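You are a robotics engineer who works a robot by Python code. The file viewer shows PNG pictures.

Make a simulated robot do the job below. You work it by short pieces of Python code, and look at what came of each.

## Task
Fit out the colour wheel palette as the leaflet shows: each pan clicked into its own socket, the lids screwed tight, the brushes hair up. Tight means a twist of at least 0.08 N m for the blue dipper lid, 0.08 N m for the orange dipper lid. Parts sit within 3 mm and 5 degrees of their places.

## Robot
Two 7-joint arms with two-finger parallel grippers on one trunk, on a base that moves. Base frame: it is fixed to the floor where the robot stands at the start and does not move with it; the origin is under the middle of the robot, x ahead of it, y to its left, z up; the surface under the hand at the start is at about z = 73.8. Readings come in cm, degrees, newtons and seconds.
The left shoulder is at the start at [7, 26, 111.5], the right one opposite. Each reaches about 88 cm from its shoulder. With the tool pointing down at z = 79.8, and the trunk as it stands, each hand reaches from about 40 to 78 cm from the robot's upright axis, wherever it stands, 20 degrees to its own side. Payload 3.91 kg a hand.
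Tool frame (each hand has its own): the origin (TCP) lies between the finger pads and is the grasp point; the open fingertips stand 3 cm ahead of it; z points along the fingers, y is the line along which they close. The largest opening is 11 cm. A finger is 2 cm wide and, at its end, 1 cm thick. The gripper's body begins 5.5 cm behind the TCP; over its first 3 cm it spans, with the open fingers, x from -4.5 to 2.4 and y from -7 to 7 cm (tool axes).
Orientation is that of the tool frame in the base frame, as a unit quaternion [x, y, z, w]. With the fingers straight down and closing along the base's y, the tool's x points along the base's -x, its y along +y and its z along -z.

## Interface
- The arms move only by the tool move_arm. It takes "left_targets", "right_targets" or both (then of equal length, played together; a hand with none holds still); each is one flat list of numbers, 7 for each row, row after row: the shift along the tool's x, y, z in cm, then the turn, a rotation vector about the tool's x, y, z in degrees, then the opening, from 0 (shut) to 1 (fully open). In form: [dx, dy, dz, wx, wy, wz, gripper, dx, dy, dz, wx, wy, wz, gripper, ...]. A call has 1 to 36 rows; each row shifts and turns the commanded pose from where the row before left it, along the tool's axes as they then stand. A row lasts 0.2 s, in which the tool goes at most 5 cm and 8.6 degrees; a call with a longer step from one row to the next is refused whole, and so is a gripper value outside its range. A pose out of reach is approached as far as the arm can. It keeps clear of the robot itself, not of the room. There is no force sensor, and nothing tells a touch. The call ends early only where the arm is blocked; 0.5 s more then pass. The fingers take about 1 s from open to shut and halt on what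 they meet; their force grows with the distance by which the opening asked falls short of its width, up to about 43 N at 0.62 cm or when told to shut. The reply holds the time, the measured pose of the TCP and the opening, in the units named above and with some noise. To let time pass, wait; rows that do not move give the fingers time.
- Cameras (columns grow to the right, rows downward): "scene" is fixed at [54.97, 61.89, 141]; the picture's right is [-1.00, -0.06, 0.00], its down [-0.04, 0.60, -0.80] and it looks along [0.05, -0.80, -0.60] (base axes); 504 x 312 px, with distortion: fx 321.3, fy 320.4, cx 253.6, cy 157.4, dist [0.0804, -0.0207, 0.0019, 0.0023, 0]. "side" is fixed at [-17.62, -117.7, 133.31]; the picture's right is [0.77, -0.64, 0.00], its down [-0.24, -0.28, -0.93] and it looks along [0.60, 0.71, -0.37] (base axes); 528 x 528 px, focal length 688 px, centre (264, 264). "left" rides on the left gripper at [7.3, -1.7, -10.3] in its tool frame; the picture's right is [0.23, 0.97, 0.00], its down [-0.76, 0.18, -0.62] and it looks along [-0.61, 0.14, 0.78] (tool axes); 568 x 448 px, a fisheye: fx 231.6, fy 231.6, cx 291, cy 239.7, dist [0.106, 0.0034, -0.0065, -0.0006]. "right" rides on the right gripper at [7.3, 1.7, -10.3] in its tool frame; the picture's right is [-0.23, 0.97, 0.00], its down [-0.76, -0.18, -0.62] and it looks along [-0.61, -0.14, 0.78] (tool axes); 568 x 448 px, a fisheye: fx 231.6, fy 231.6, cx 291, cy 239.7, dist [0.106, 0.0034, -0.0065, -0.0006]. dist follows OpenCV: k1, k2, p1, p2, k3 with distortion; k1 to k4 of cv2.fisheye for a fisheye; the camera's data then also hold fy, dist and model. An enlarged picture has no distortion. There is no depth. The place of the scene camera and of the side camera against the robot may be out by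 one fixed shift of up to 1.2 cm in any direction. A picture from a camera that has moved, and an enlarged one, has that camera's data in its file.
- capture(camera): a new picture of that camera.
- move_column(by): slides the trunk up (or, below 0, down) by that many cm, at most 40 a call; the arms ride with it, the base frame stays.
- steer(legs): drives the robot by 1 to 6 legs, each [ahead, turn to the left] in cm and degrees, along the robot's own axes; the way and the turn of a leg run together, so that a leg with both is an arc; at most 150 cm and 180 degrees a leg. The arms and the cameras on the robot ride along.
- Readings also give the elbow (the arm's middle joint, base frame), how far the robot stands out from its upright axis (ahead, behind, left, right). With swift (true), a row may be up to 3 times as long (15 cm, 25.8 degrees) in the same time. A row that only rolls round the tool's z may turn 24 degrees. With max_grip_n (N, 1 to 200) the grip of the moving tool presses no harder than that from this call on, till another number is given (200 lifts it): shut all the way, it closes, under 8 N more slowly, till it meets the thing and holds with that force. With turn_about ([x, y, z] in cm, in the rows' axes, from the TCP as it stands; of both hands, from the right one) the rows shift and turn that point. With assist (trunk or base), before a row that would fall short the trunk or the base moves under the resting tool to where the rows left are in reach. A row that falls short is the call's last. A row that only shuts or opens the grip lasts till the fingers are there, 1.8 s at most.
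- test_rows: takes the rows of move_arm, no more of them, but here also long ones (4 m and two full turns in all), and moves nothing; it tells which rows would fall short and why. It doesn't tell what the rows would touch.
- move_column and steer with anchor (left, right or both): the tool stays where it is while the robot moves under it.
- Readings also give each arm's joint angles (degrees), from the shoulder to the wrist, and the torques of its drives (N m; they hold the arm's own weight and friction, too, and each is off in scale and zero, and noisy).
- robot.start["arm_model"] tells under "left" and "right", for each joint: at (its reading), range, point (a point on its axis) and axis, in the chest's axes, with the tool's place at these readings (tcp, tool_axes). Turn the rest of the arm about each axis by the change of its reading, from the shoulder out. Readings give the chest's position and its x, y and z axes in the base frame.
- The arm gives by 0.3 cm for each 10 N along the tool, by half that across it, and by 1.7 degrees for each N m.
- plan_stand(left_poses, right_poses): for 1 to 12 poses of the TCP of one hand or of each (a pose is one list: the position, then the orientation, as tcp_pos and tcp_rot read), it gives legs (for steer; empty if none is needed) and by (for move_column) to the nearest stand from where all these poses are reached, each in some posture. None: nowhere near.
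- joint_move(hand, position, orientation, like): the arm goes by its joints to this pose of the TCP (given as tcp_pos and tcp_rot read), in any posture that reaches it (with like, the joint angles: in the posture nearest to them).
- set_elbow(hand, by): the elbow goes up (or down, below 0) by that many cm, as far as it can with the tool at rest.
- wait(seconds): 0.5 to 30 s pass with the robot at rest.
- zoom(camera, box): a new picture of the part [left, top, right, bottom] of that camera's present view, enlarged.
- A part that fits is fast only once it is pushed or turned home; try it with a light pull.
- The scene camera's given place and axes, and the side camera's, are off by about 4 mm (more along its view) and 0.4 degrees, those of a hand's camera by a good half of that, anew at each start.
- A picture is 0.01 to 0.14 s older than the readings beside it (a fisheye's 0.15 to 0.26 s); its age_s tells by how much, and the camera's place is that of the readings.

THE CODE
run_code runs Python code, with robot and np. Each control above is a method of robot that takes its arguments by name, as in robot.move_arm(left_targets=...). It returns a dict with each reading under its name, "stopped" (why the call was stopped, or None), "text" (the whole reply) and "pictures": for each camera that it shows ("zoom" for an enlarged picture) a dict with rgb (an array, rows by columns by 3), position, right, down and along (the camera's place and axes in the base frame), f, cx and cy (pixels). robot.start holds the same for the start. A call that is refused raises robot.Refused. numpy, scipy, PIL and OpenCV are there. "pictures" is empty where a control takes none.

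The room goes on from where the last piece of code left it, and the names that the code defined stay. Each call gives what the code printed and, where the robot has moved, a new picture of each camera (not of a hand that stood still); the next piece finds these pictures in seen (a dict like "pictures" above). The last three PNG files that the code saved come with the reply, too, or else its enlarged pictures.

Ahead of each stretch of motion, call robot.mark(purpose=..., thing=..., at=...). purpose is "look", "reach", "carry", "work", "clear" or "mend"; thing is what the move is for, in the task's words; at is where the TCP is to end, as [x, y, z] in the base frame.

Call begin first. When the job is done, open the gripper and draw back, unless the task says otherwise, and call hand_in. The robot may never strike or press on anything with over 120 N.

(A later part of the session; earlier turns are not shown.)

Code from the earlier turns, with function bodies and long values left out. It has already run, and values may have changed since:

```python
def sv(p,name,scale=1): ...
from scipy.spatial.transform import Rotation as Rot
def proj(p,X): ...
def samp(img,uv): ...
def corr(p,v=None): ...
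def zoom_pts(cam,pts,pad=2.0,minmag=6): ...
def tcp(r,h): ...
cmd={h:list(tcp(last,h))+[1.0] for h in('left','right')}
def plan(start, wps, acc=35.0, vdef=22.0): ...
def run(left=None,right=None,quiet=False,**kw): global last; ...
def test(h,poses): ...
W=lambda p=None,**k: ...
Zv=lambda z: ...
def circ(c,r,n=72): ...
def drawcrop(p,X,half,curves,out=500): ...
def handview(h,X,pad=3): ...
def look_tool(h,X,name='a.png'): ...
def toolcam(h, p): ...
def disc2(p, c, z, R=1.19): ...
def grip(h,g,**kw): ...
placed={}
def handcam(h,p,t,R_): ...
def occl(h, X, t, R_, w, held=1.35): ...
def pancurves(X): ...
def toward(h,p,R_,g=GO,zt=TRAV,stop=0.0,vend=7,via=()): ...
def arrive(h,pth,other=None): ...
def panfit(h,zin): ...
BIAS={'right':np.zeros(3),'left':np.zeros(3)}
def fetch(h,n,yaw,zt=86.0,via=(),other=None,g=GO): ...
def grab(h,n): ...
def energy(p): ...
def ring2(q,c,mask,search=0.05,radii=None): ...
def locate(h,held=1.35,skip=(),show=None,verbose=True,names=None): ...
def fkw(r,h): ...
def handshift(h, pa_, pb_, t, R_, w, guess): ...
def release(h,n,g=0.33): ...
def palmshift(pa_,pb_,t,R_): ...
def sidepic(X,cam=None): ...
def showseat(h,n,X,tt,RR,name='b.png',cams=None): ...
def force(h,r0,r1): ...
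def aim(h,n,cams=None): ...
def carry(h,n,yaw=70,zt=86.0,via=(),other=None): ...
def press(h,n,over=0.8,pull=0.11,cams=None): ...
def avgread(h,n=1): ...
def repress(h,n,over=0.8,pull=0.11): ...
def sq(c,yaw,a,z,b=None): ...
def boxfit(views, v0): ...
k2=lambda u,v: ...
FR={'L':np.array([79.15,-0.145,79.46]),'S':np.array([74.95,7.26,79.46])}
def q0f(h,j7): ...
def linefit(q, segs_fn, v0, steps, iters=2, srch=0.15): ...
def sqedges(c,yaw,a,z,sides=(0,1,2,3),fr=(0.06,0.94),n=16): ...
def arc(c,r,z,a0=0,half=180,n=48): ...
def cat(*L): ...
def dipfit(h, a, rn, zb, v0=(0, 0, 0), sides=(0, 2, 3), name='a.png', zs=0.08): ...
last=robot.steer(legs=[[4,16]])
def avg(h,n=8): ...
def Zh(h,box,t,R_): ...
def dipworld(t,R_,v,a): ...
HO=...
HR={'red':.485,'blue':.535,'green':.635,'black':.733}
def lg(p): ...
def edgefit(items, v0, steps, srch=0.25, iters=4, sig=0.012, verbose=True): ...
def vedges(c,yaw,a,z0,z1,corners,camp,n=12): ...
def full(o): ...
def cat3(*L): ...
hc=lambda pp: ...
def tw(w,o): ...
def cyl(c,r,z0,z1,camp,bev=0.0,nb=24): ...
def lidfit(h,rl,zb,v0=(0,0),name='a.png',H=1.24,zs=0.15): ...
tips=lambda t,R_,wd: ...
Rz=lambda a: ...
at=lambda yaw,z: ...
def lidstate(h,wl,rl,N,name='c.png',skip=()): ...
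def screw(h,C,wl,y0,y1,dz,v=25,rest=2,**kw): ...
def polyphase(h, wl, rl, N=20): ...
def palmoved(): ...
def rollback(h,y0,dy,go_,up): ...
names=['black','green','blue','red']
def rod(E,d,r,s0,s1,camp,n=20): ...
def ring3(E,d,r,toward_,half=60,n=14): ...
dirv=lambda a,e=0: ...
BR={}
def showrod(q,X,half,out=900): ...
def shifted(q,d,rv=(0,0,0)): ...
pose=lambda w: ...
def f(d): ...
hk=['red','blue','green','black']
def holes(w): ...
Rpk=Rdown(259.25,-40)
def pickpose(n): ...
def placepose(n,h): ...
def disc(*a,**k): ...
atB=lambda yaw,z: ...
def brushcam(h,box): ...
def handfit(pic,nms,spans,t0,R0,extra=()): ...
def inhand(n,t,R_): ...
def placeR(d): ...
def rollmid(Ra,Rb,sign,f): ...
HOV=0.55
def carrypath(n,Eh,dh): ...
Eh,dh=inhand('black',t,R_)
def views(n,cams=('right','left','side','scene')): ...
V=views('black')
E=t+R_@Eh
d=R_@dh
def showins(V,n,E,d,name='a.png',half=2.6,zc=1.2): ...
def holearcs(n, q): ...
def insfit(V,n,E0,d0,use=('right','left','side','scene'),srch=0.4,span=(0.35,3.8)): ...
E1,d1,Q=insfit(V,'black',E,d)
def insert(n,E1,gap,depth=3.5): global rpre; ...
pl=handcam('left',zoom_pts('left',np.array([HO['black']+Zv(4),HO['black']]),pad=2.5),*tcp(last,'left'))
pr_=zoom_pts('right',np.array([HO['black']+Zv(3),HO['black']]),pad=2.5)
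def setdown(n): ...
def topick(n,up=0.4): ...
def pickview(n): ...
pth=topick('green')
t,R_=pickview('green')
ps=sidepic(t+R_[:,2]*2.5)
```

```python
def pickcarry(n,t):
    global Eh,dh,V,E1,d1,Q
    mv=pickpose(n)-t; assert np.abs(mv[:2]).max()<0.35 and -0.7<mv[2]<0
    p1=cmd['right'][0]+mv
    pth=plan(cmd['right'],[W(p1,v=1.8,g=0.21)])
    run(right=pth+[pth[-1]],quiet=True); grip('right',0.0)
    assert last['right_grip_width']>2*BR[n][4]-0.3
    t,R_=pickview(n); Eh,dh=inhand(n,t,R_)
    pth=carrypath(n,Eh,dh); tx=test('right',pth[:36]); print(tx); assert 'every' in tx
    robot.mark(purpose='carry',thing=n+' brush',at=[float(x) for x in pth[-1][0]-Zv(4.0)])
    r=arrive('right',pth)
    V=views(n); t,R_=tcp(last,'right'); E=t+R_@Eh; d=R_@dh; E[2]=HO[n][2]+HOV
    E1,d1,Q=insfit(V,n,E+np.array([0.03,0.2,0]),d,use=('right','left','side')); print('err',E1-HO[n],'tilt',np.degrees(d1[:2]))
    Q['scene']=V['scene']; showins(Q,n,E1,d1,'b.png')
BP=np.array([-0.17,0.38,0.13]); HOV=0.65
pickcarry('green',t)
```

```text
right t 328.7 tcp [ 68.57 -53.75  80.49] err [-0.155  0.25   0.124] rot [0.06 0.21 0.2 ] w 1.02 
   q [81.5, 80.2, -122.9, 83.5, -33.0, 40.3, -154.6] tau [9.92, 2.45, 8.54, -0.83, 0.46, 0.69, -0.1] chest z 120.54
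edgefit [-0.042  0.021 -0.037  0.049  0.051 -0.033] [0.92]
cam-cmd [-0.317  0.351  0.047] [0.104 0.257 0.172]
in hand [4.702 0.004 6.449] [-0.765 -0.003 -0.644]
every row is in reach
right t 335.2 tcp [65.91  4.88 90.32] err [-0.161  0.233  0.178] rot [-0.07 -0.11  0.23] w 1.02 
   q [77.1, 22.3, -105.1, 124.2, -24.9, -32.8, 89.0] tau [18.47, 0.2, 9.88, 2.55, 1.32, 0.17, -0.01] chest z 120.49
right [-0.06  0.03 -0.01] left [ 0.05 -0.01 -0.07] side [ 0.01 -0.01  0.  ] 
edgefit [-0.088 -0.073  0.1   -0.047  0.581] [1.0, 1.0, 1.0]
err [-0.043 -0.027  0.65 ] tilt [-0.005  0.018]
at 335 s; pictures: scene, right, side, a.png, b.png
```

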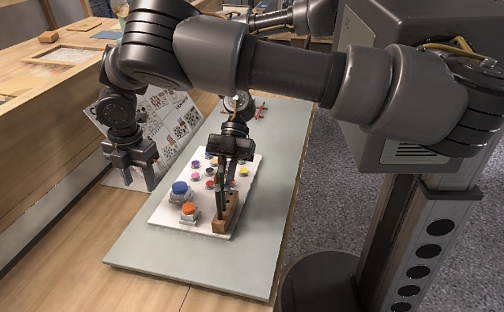

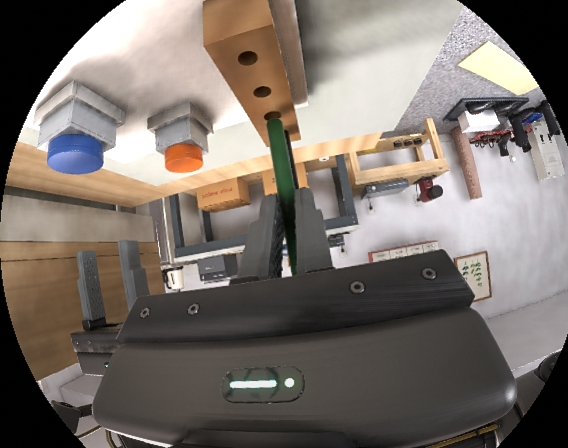

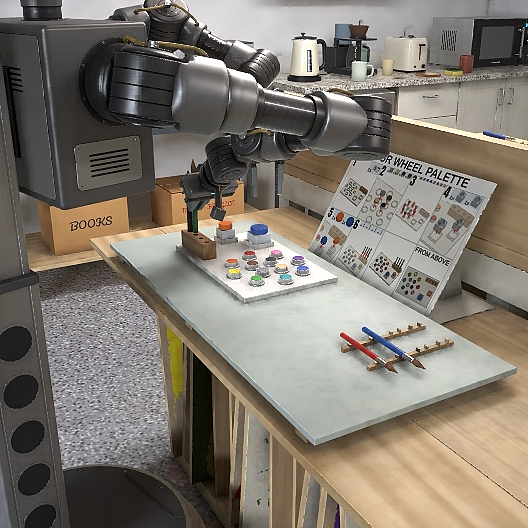

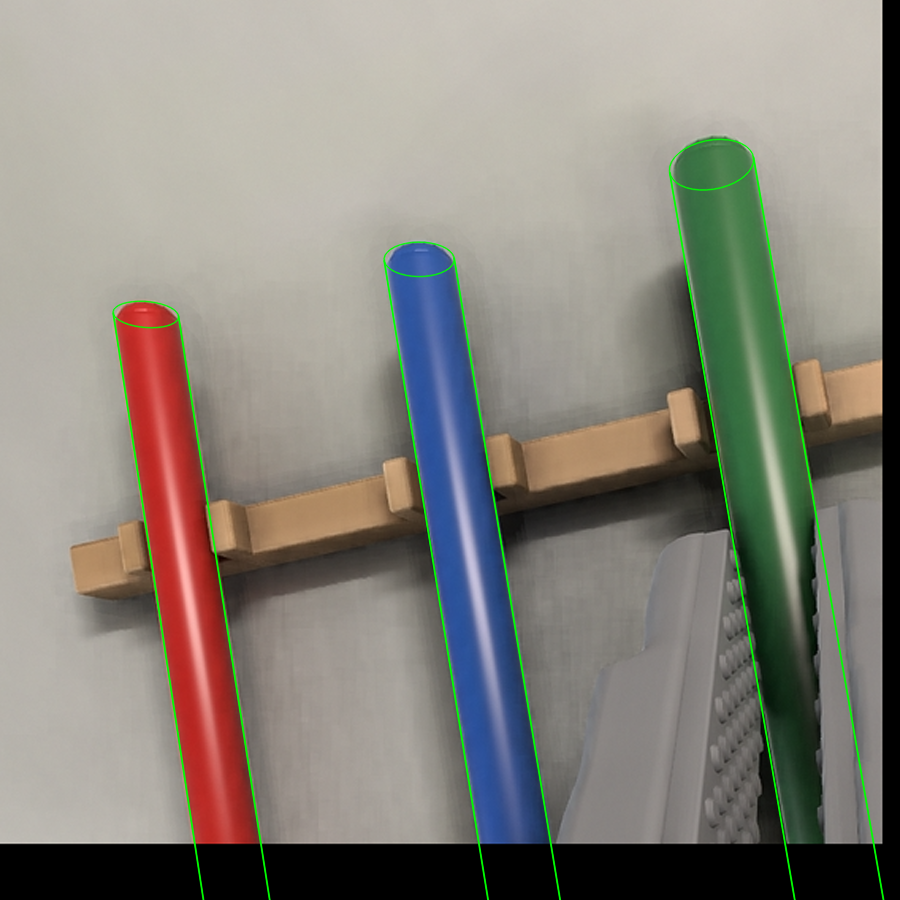

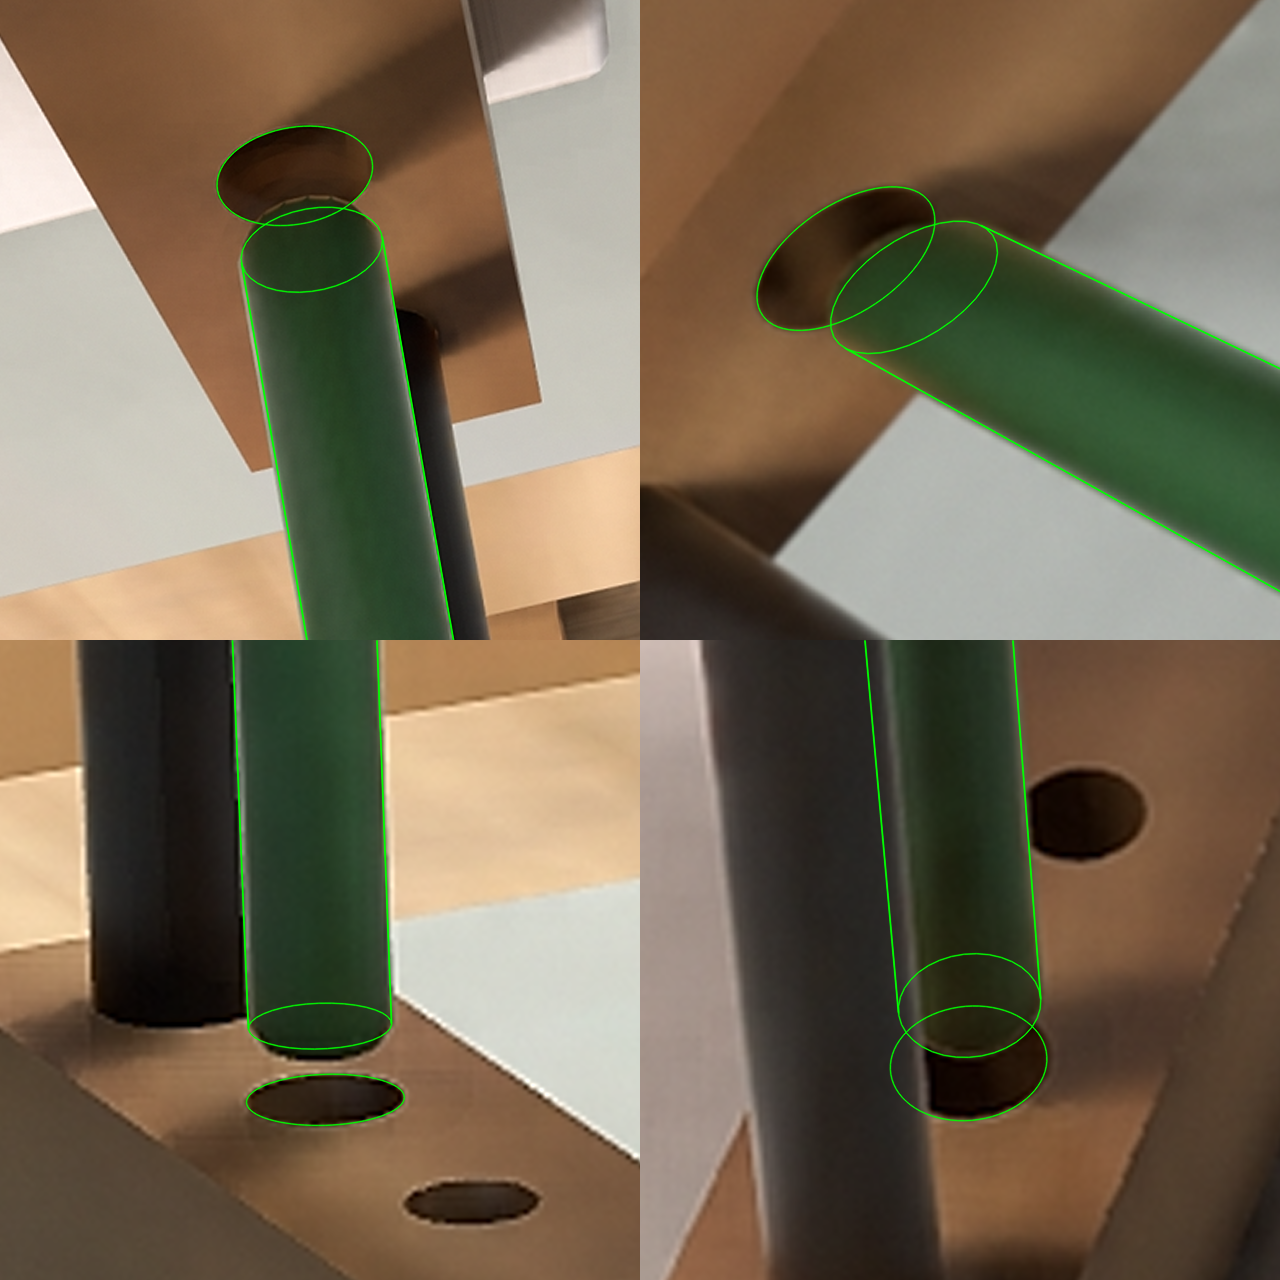

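```python
def finish(n,gap):
    r=insert(n,E1,gap,3.5)
    t,R_=tcp(r,'right'); F=force('right',rpre,r)
    pl=handcam('left',zoom_pts('left',np.array([HO[n]+Zv(4),HO[n]]),pad=2.5),*tcp(last,'left')); sv(pl,'c.png',1.2)
    assert abs(F[2])<8 and t[2]-cmd['right'][0][2]<0.42
    setdown(n)
finish('green',0.52)
BIAS['right']=np.array([-0.35,0.31,0.05])
robot.mark(purpose='reach',thing='blue brush',at=[float(x) for x in pickpose('blue')])
pth=topick('blue'); tx=test('right',pth[:36]); print(len(pth),tx); assert 'every' in tx
r=arrive('right',pth)
t,R_=pickview('blue'); print('to go',pickpose('blue')-t)
ps=corr(zoom_pts('side',np.array([HO['black']-Zv(4),HO['black']+Zv(16)]),pad=2)); sv(ps,'b.png',1.5)
```

```text
right t 337.7 tcp [65.98  4.9  86.39] err [-0.134  0.226  0.268] rot [-0.07 -0.11  0.23] w 1.02 
   q [71.4, 22.7, -107.0, 119.8, -19.6, -32.2, 80.4] tau [17.39, 0.43, 9.56, 2.77, 1.48, 0.22, -0.1] chest z 120.62
force [-0.692 -0.015 -0.72 ]
force [-0.21   1.976 -3.878]
30 every row is in reach
right t 345.8 tcp [ 64.12 -53.13  80.82] err [-0.157  0.294  0.092] rot [ 0.02  0.14 -0.07] w 2.84 
   q [73.9, 86.9, -113.9, 91.6, -35.6, 35.6, -156.9] tau [7.11, 5.16, 7.74, -0.61, 0.47, 0.81, -0.13] chest z 120.54
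edgefit [ 0.039 -0.057  0.064  0.028  0.014  0.035] [0.98]
cam-cmd [-0.238  0.317  0.117] [ 0.049  0.154 -0.036]
to go [-0.112 -0.007 -0.467]
at 346 s; pictures: scene, right, side, c.png, a.png, b.png
```

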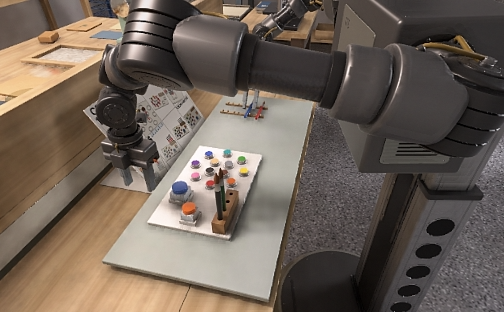

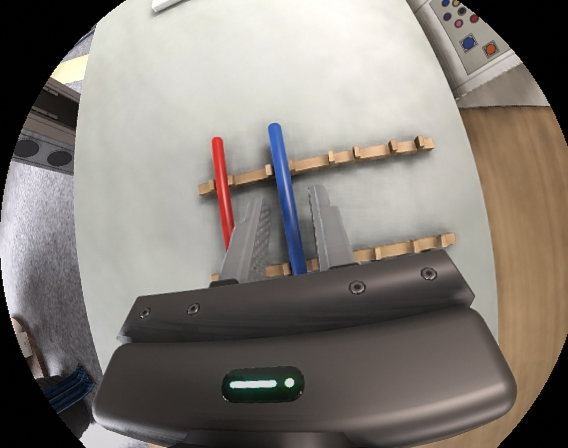

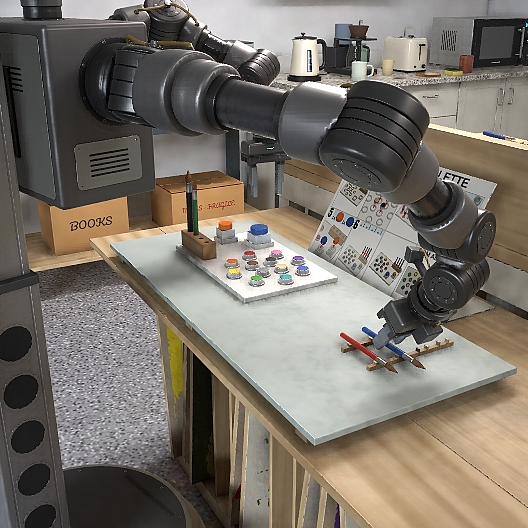

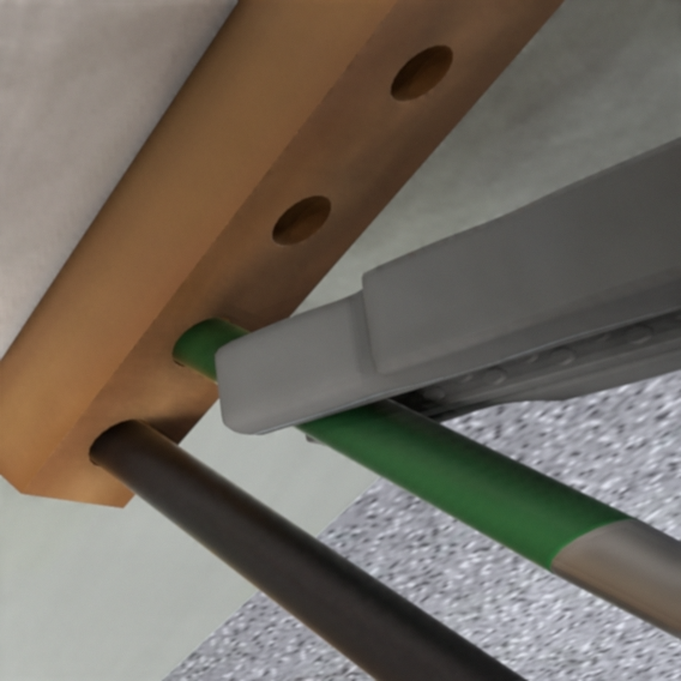

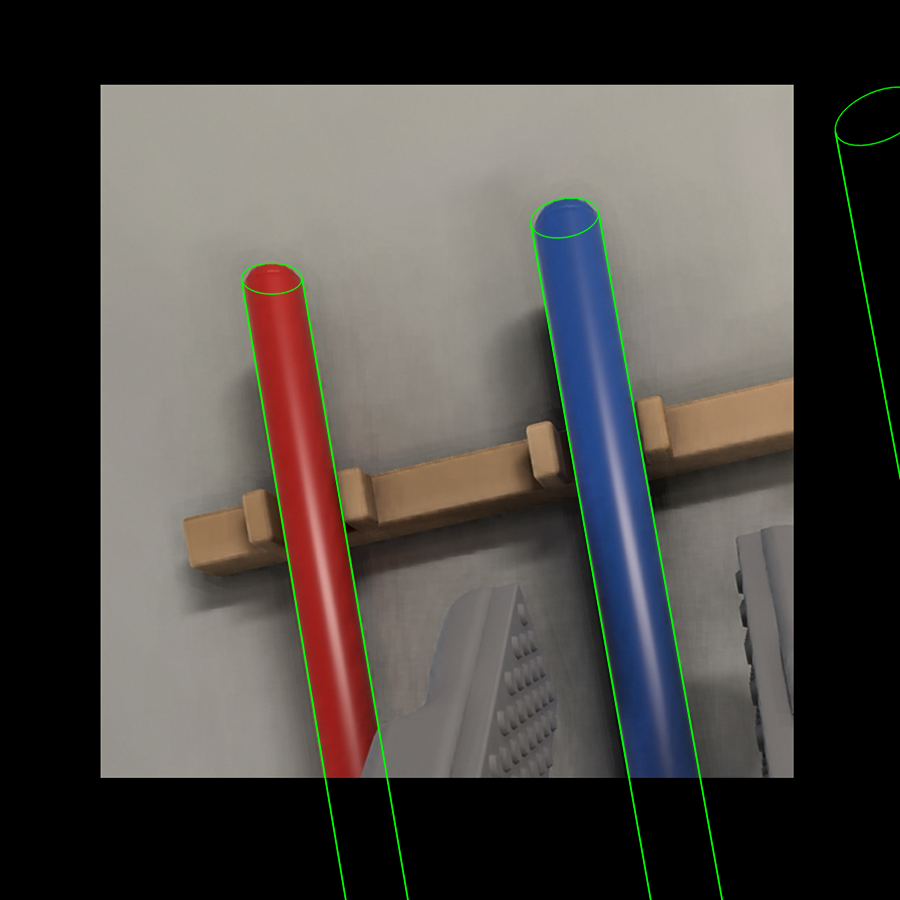

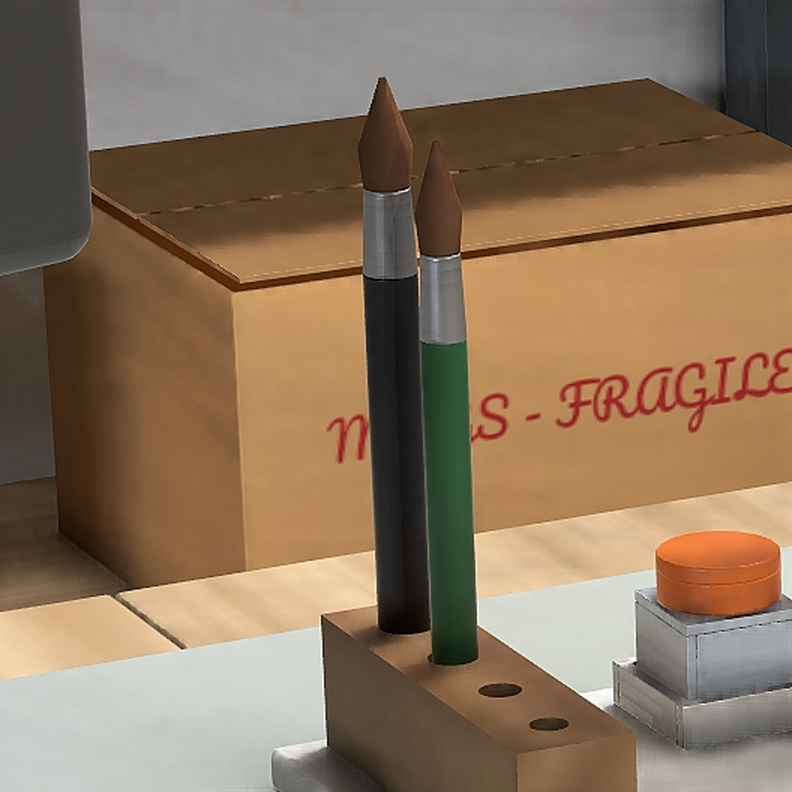

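```python
BP=np.array([-0.2,0.36,0.16])
pickcarry('blue',t-Zv(0.03))
```

```text
right t 347.6 tcp [ 64.17 -53.08  80.35] err [0.004 0.351 0.059] rot [-0.02  0.19  0.02] w 0.84 
   q [73.1, 86.5, -114.2, 91.0, -34.5, 35.9, -157.0] tau [7.8, 5.75, 7.8, -0.22, 0.33, 0.75, -0.08] chest z 120.54
edgefit [-0.121 -0.218  0.032  0.022  0.023  0.033] [0.98]
cam-cmd [-0.236  0.212  0.051] [-0.001  0.216  0.056]
in hand [ 4.856 -0.012  6.621] [-0.767 -0.    -0.642]
every row is in reach
right t 354.1 tcp [65.29  2.08 90.44] err [-0.259  0.304  0.103] rot [ 0.07  0.03 -0.07] w 0.84 
   q [74.5, 27.5, -102.6, 127.8, -26.6, -32.9, 86.4] tau [16.86, -0.17, 9.51, 2.06, 1.36, 0.22, -0.02] chest z 120.54
right [ 0.05 -0.02 -0.03] left [ 0.07 -0.   -0.05] side [ 0.01 -0.01  0.01] 
edgefit [ 0.029 -0.138 -0.013  0.04   0.484] [1.0, 1.0, 1.0]
err [-0.001  0.015  0.65 ] tilt [ 0.015 -0.029]
at 354 s; pictures: scene, right, side, a.png, b.png
```

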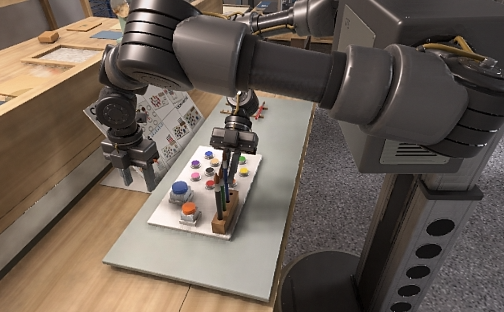

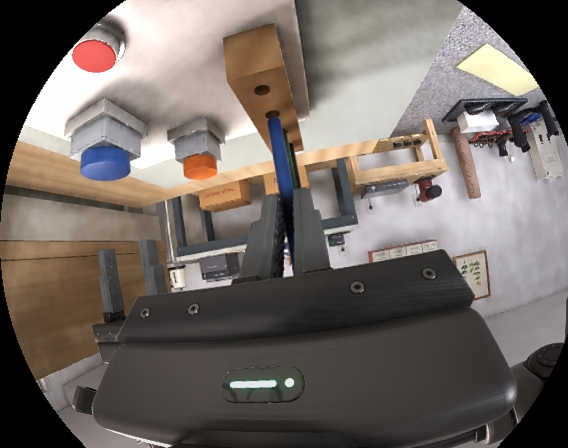

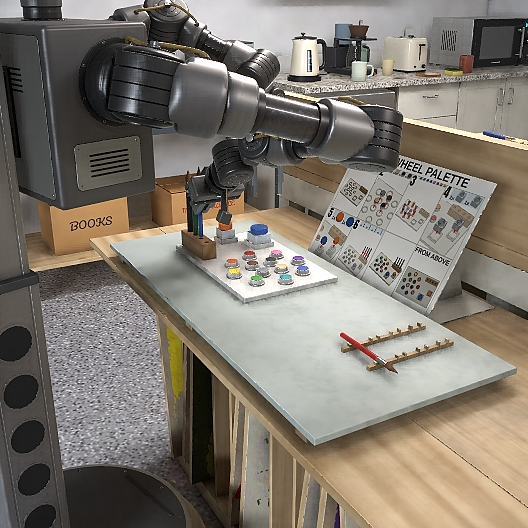

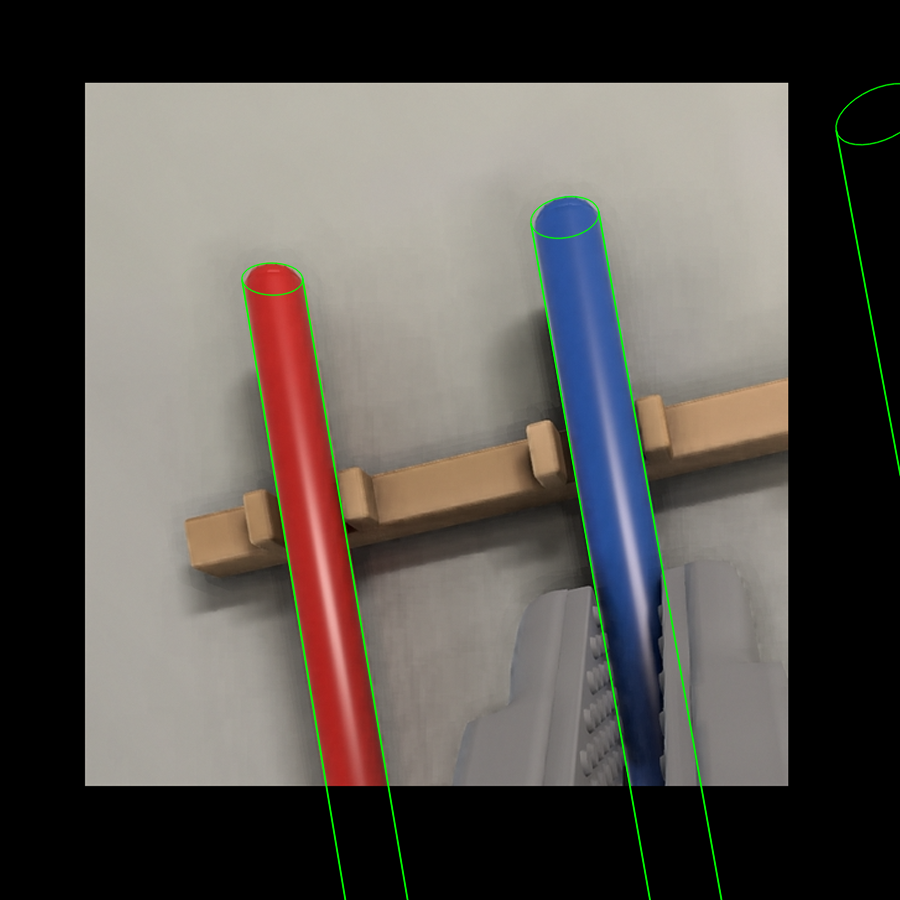

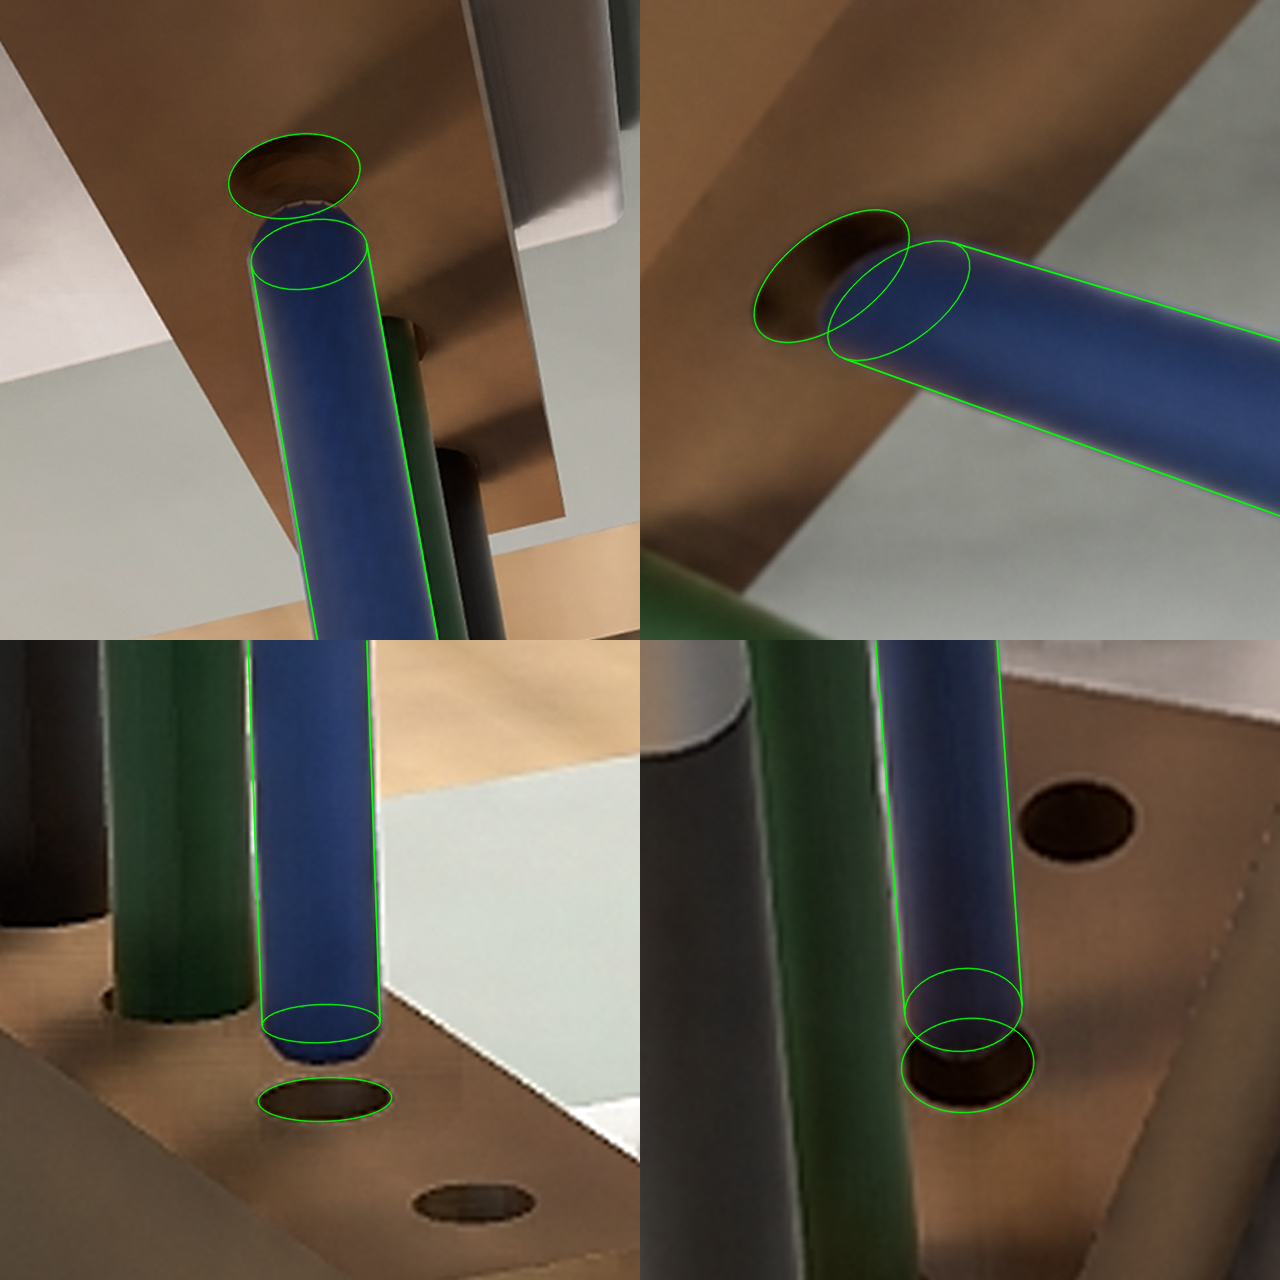

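```python
finish('blue',0.43)
BIAS['right']=np.array([-0.25,0.28,0.08])
robot.mark(purpose='reach',thing='red brush',at=[float(x) for x in pickpose('red')])
pth=topick('red'); tx=test('right',pth[:36]); print(len(pth),tx); assert 'every' in tx
r=arrive('right',pth)
t,R_=pickview('red'); print('to go',pickpose('red')-t)
ps=sidepic(t+R_[:,2]*2.5); sv(drawcrop(ps,t+R_[:,2]*2.5,5,tips(t,R_,last['right_grip_width']),900),'b.png')
```

```text
right t 356.6 tcp [65.4   1.94 86.38] err [-0.15   0.178 -0.027] rot [0.11 0.06 0.04] w 0.84 
   q [68.0, 28.2, -103.1, 123.7, -22.1, -32.5, 77.4] tau [16.91, -0.47, 8.87, 3.41, 1.27, 0.25, 0.03] chest z 120.54
force [-2.323 -1.963  1.508]
force [-2.007 -4.358  1.337]
30 every row is in reach
right t 364.7 tcp [ 59.68 -52.17  80.86] err [-0.142  0.151  0.185] rot [-0.14  0.1   0.08] w 2.84 
   q [63.8, 92.3, -107.0, 99.4, -32.8, 32.1, -157.4] tau [6.11, 9.29, 7.65, 0.33, 0.34, 0.75, 0.01] chest z 120.33
edgefit [ 0.012 -0.003 -0.044  0.001 -0.     0.032] [1.0]
cam-cmd [-0.25   0.228  0.101] [-0.135  0.099  0.107]
to go [ 0.     0.052 -0.421]
at 365 s; pictures: scene, right, side, c.png, a.png, b.png
```

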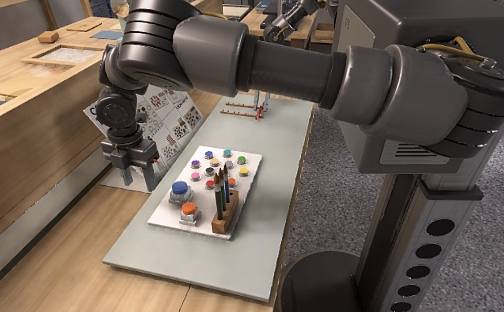

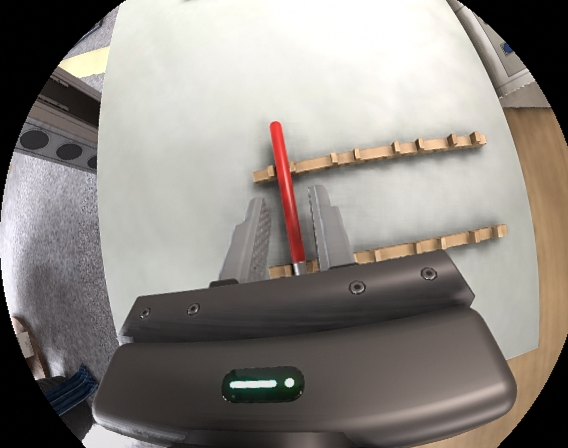

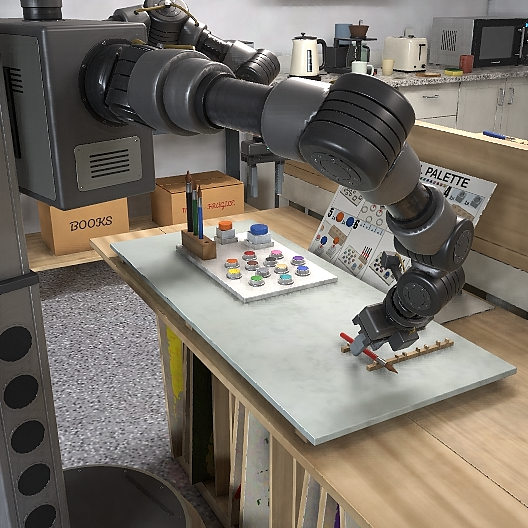

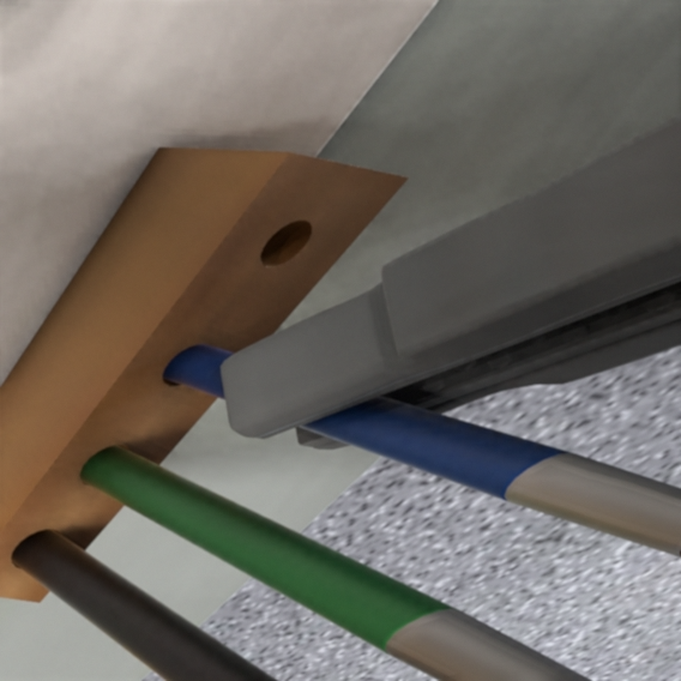

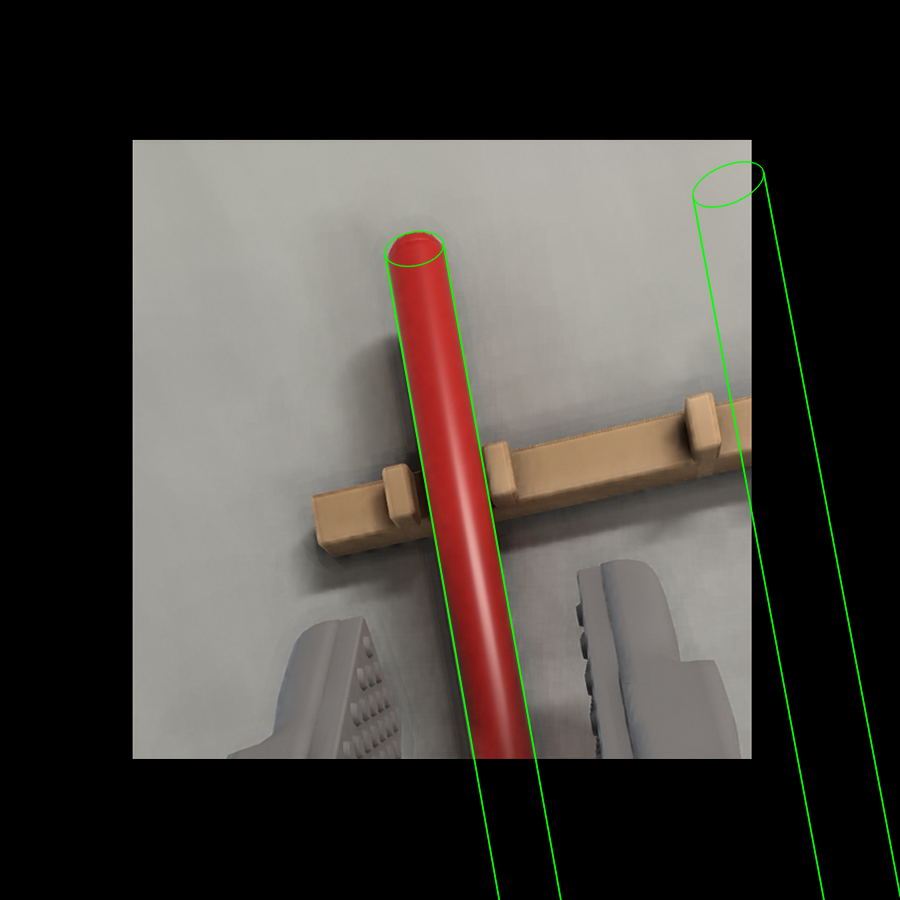

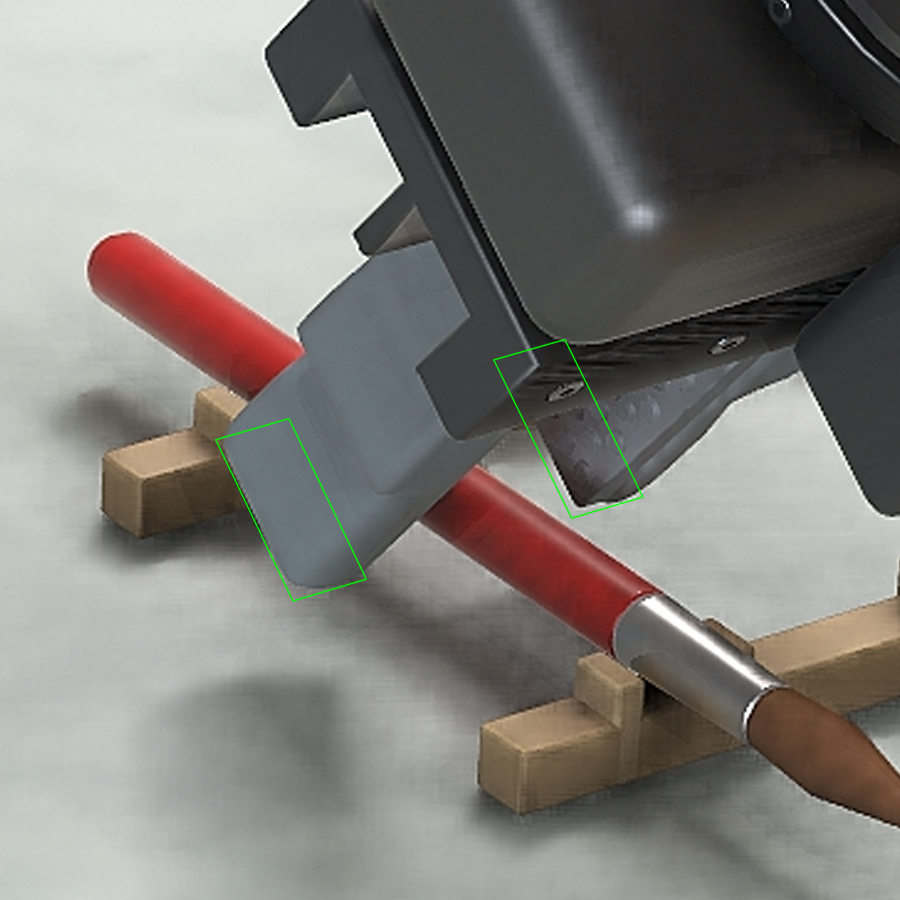

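```python
BP=np.array([-0.2,0.36,0.12])
pickcarry('red',t)
```

```text
right t 366.4 tcp [ 59.65 -52.17  80.41] err [-0.172  0.099  0.156] rot [-0.1   0.22  0.2 ] w 0.76 
   q [63.3, 91.8, -107.4, 98.9, -32.0, 32.2, -157.4] tau [6.46, 7.89, 8.0, -0.2, 0.54, 0.64, -0.1] chest z 120.33
edgefit [ 0.051  0.045 -0.022  0.004 -0.002  0.023] [0.94]
cam-cmd [-0.241  0.224  0.094] [-0.092  0.219  0.222]
in hand [4.771 0.015 6.621] [-0.768 -0.002 -0.641]
every row is in reach
right t 372.9 tcp [64.84 -0.8  90.46] err [-0.153  0.335  0.151] rot [ 0.19 -0.04  0.26] w 0.76 
   q [70.1, 33.4, -97.3, 131.0, -30.2, -31.9, 83.3] tau [16.95, 0.72, 8.99, 2.64, 1.27, 0.27, 0.02] chest z 120.34
right [ 0.   -0.06 -0.09] left [ 0.08  0.   -0.07] side [ 0.01 -0.01  0.01] 
edgefit [-0.018 -0.228 -0.127  0.135  0.43 ] [1.0, 1.0, 1.0]
err [ 0.055 -0.025  0.65 ] tilt [-0.165 -0.059]
at 373 s; pictures: scene, right, side, a.png, b.png
```

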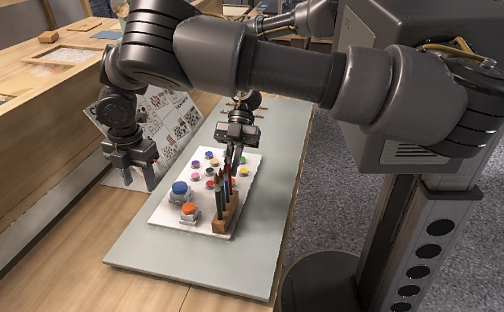

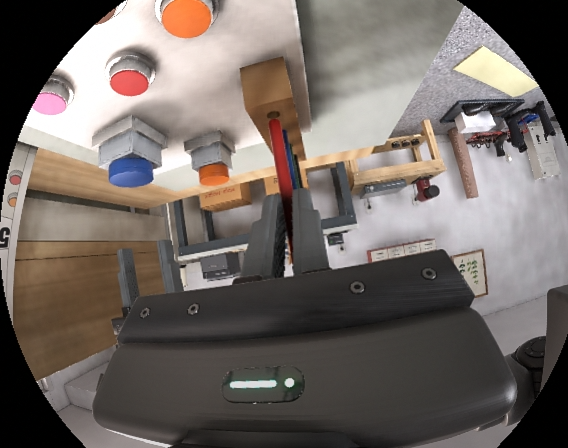

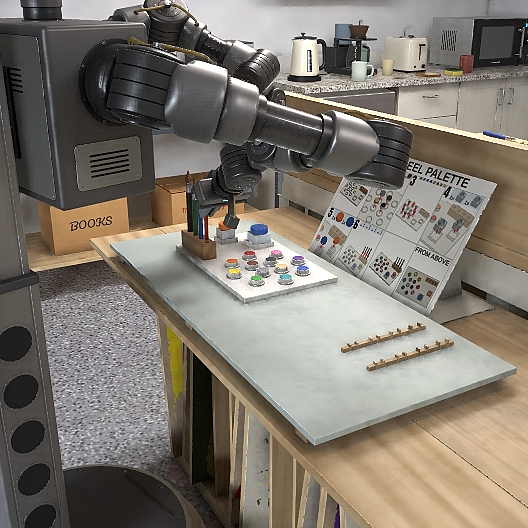

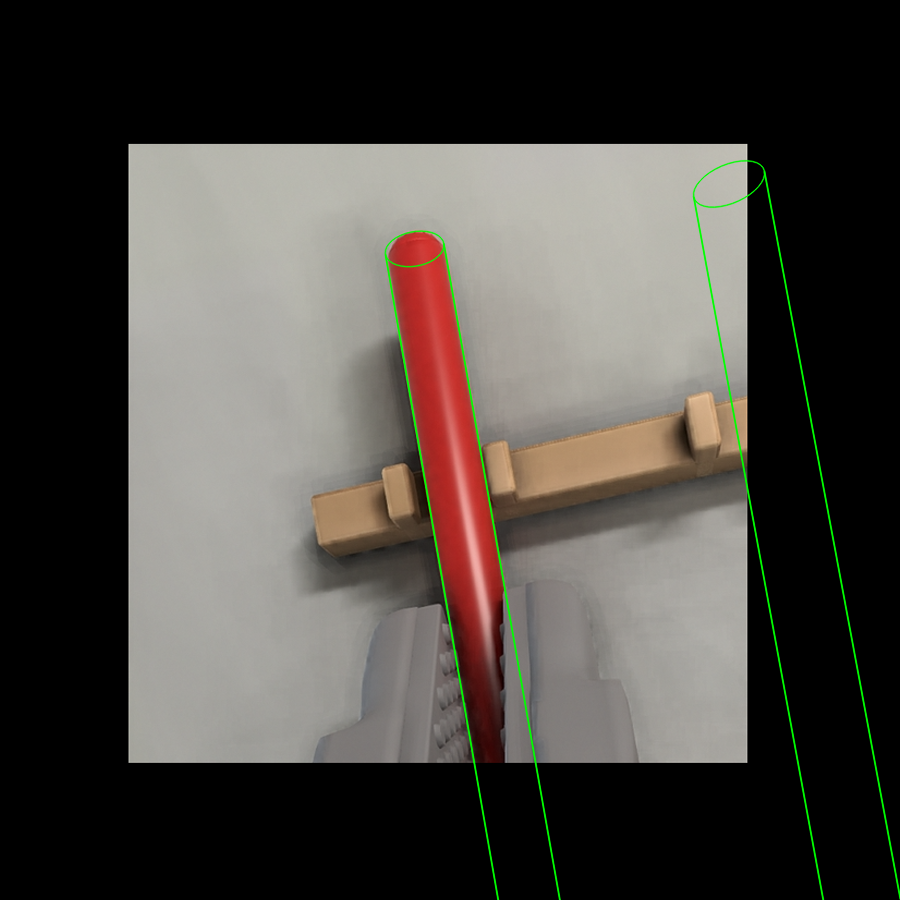

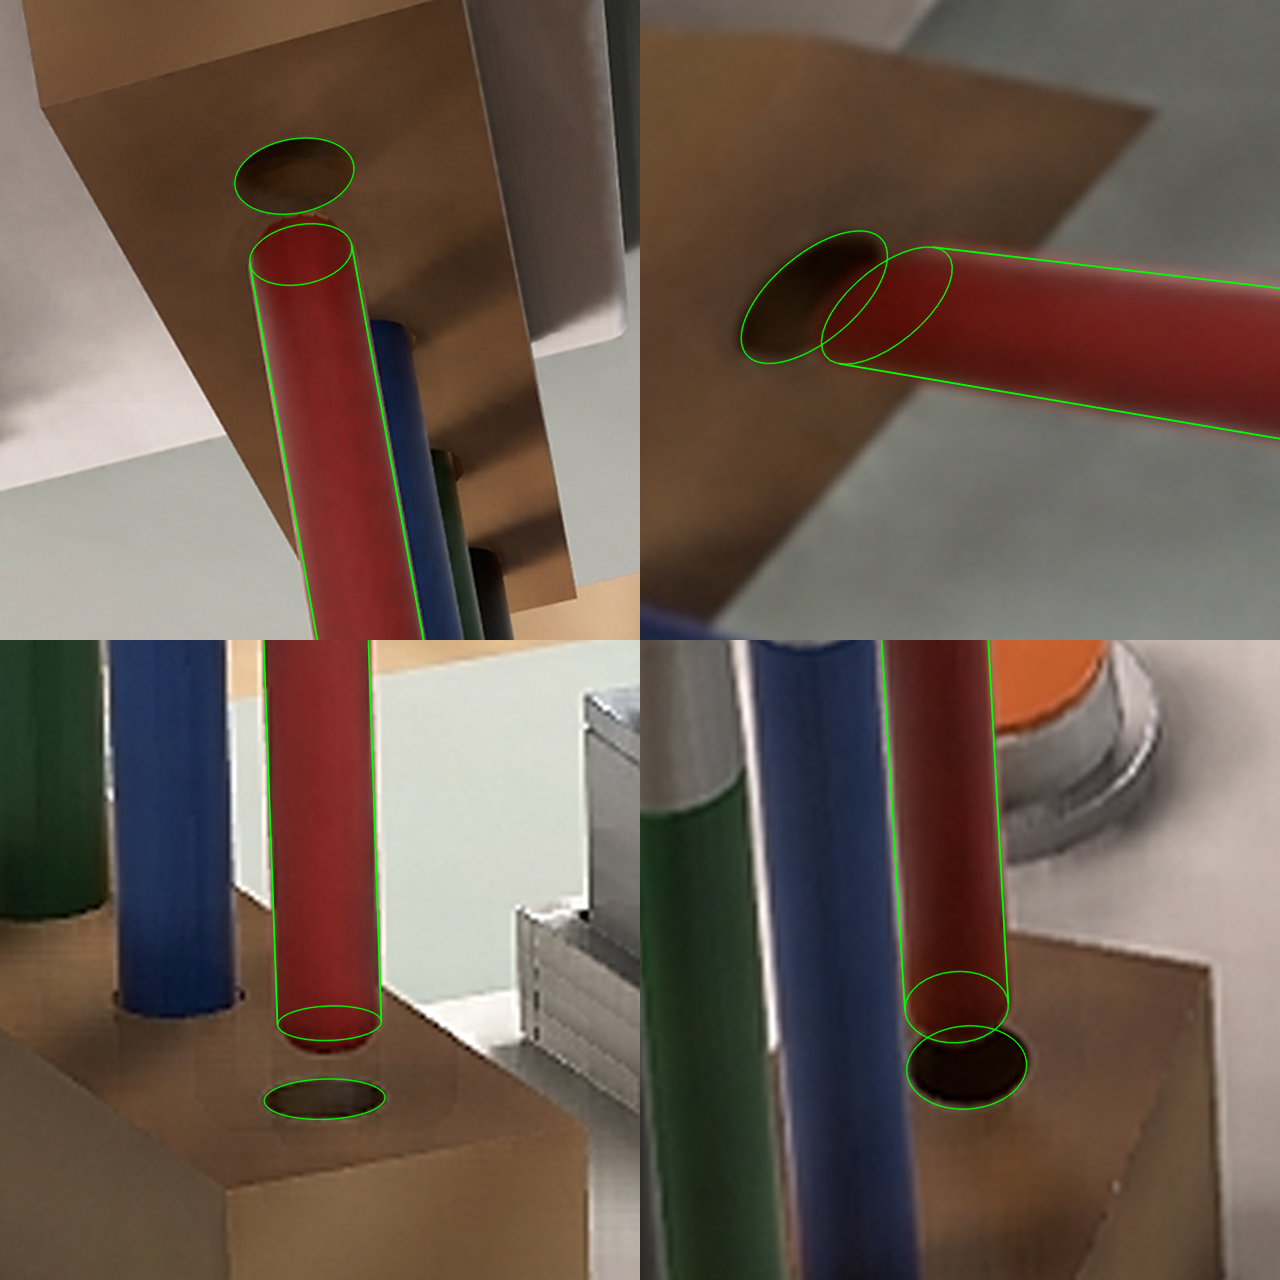

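```python
finish('red',0.51)
p0,R0=cmd['right'][:2]; pe=p0-R0[:,2]*15+np.array([0,-6,0])
robot.mark(purpose='clear',thing='red brush',at=[float(x) for x in pe])
pth=plan(cmd['right'],[W(p0-R0[:,2]*6,v=11,b=2),W(pe,v=18,g=0.6)])
tx=test('right',pth); print(tx); assert 'every' in tx
r=arrive('right',pth)
ps=corr(zoom_pts('side',np.array([HO['black']-Zv(4),HO['black']+Zv(16),FR['L'],placed['teal'],placed['purple'],placed['green']]),pad=3)); sv(ps,'a.png',2)
pc=corr(zoom_pts('scene',np.array([HO['black']-Zv(4),HO['black']+Zv(16),FR['L'],FR['S'],placed['teal'],placed['purple'],placed['green']]),pad=4)); sv(pc,'b.png',2)
```

```text
right t 375.4 tcp [64.92 -0.93 86.25] err [-0.018  0.179 -0.049] rot [ 0.19 -0.04  0.26] w 0.76 
   q [63.3, 34.0, -97.5, 126.5, -25.6, -31.3, 73.7] tau [15.68, 1.67, 8.42, 3.49, 1.2, 0.24, -0.02] chest z 120.34
force [-1.936 -2.674  0.71 ]
force [-2.258 -2.8    0.158]
every row is in reach
right t 380.0 tcp [ 62.65 -18.2   95.63] err [-0.14   0.22  -0.104] rot [ 0.19 -0.04  0.26] w 6.62 
   q [110.4, 58.2, -146.8, 143.8, -4.0, -12.5, 70.2] tau [11.85, -3.6, 7.29, 2.7, 1.34, 0.41, 0.02] chest z 120.38
at 380 s; pictures: scene, right, side, c.png, a.png, b.png
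```

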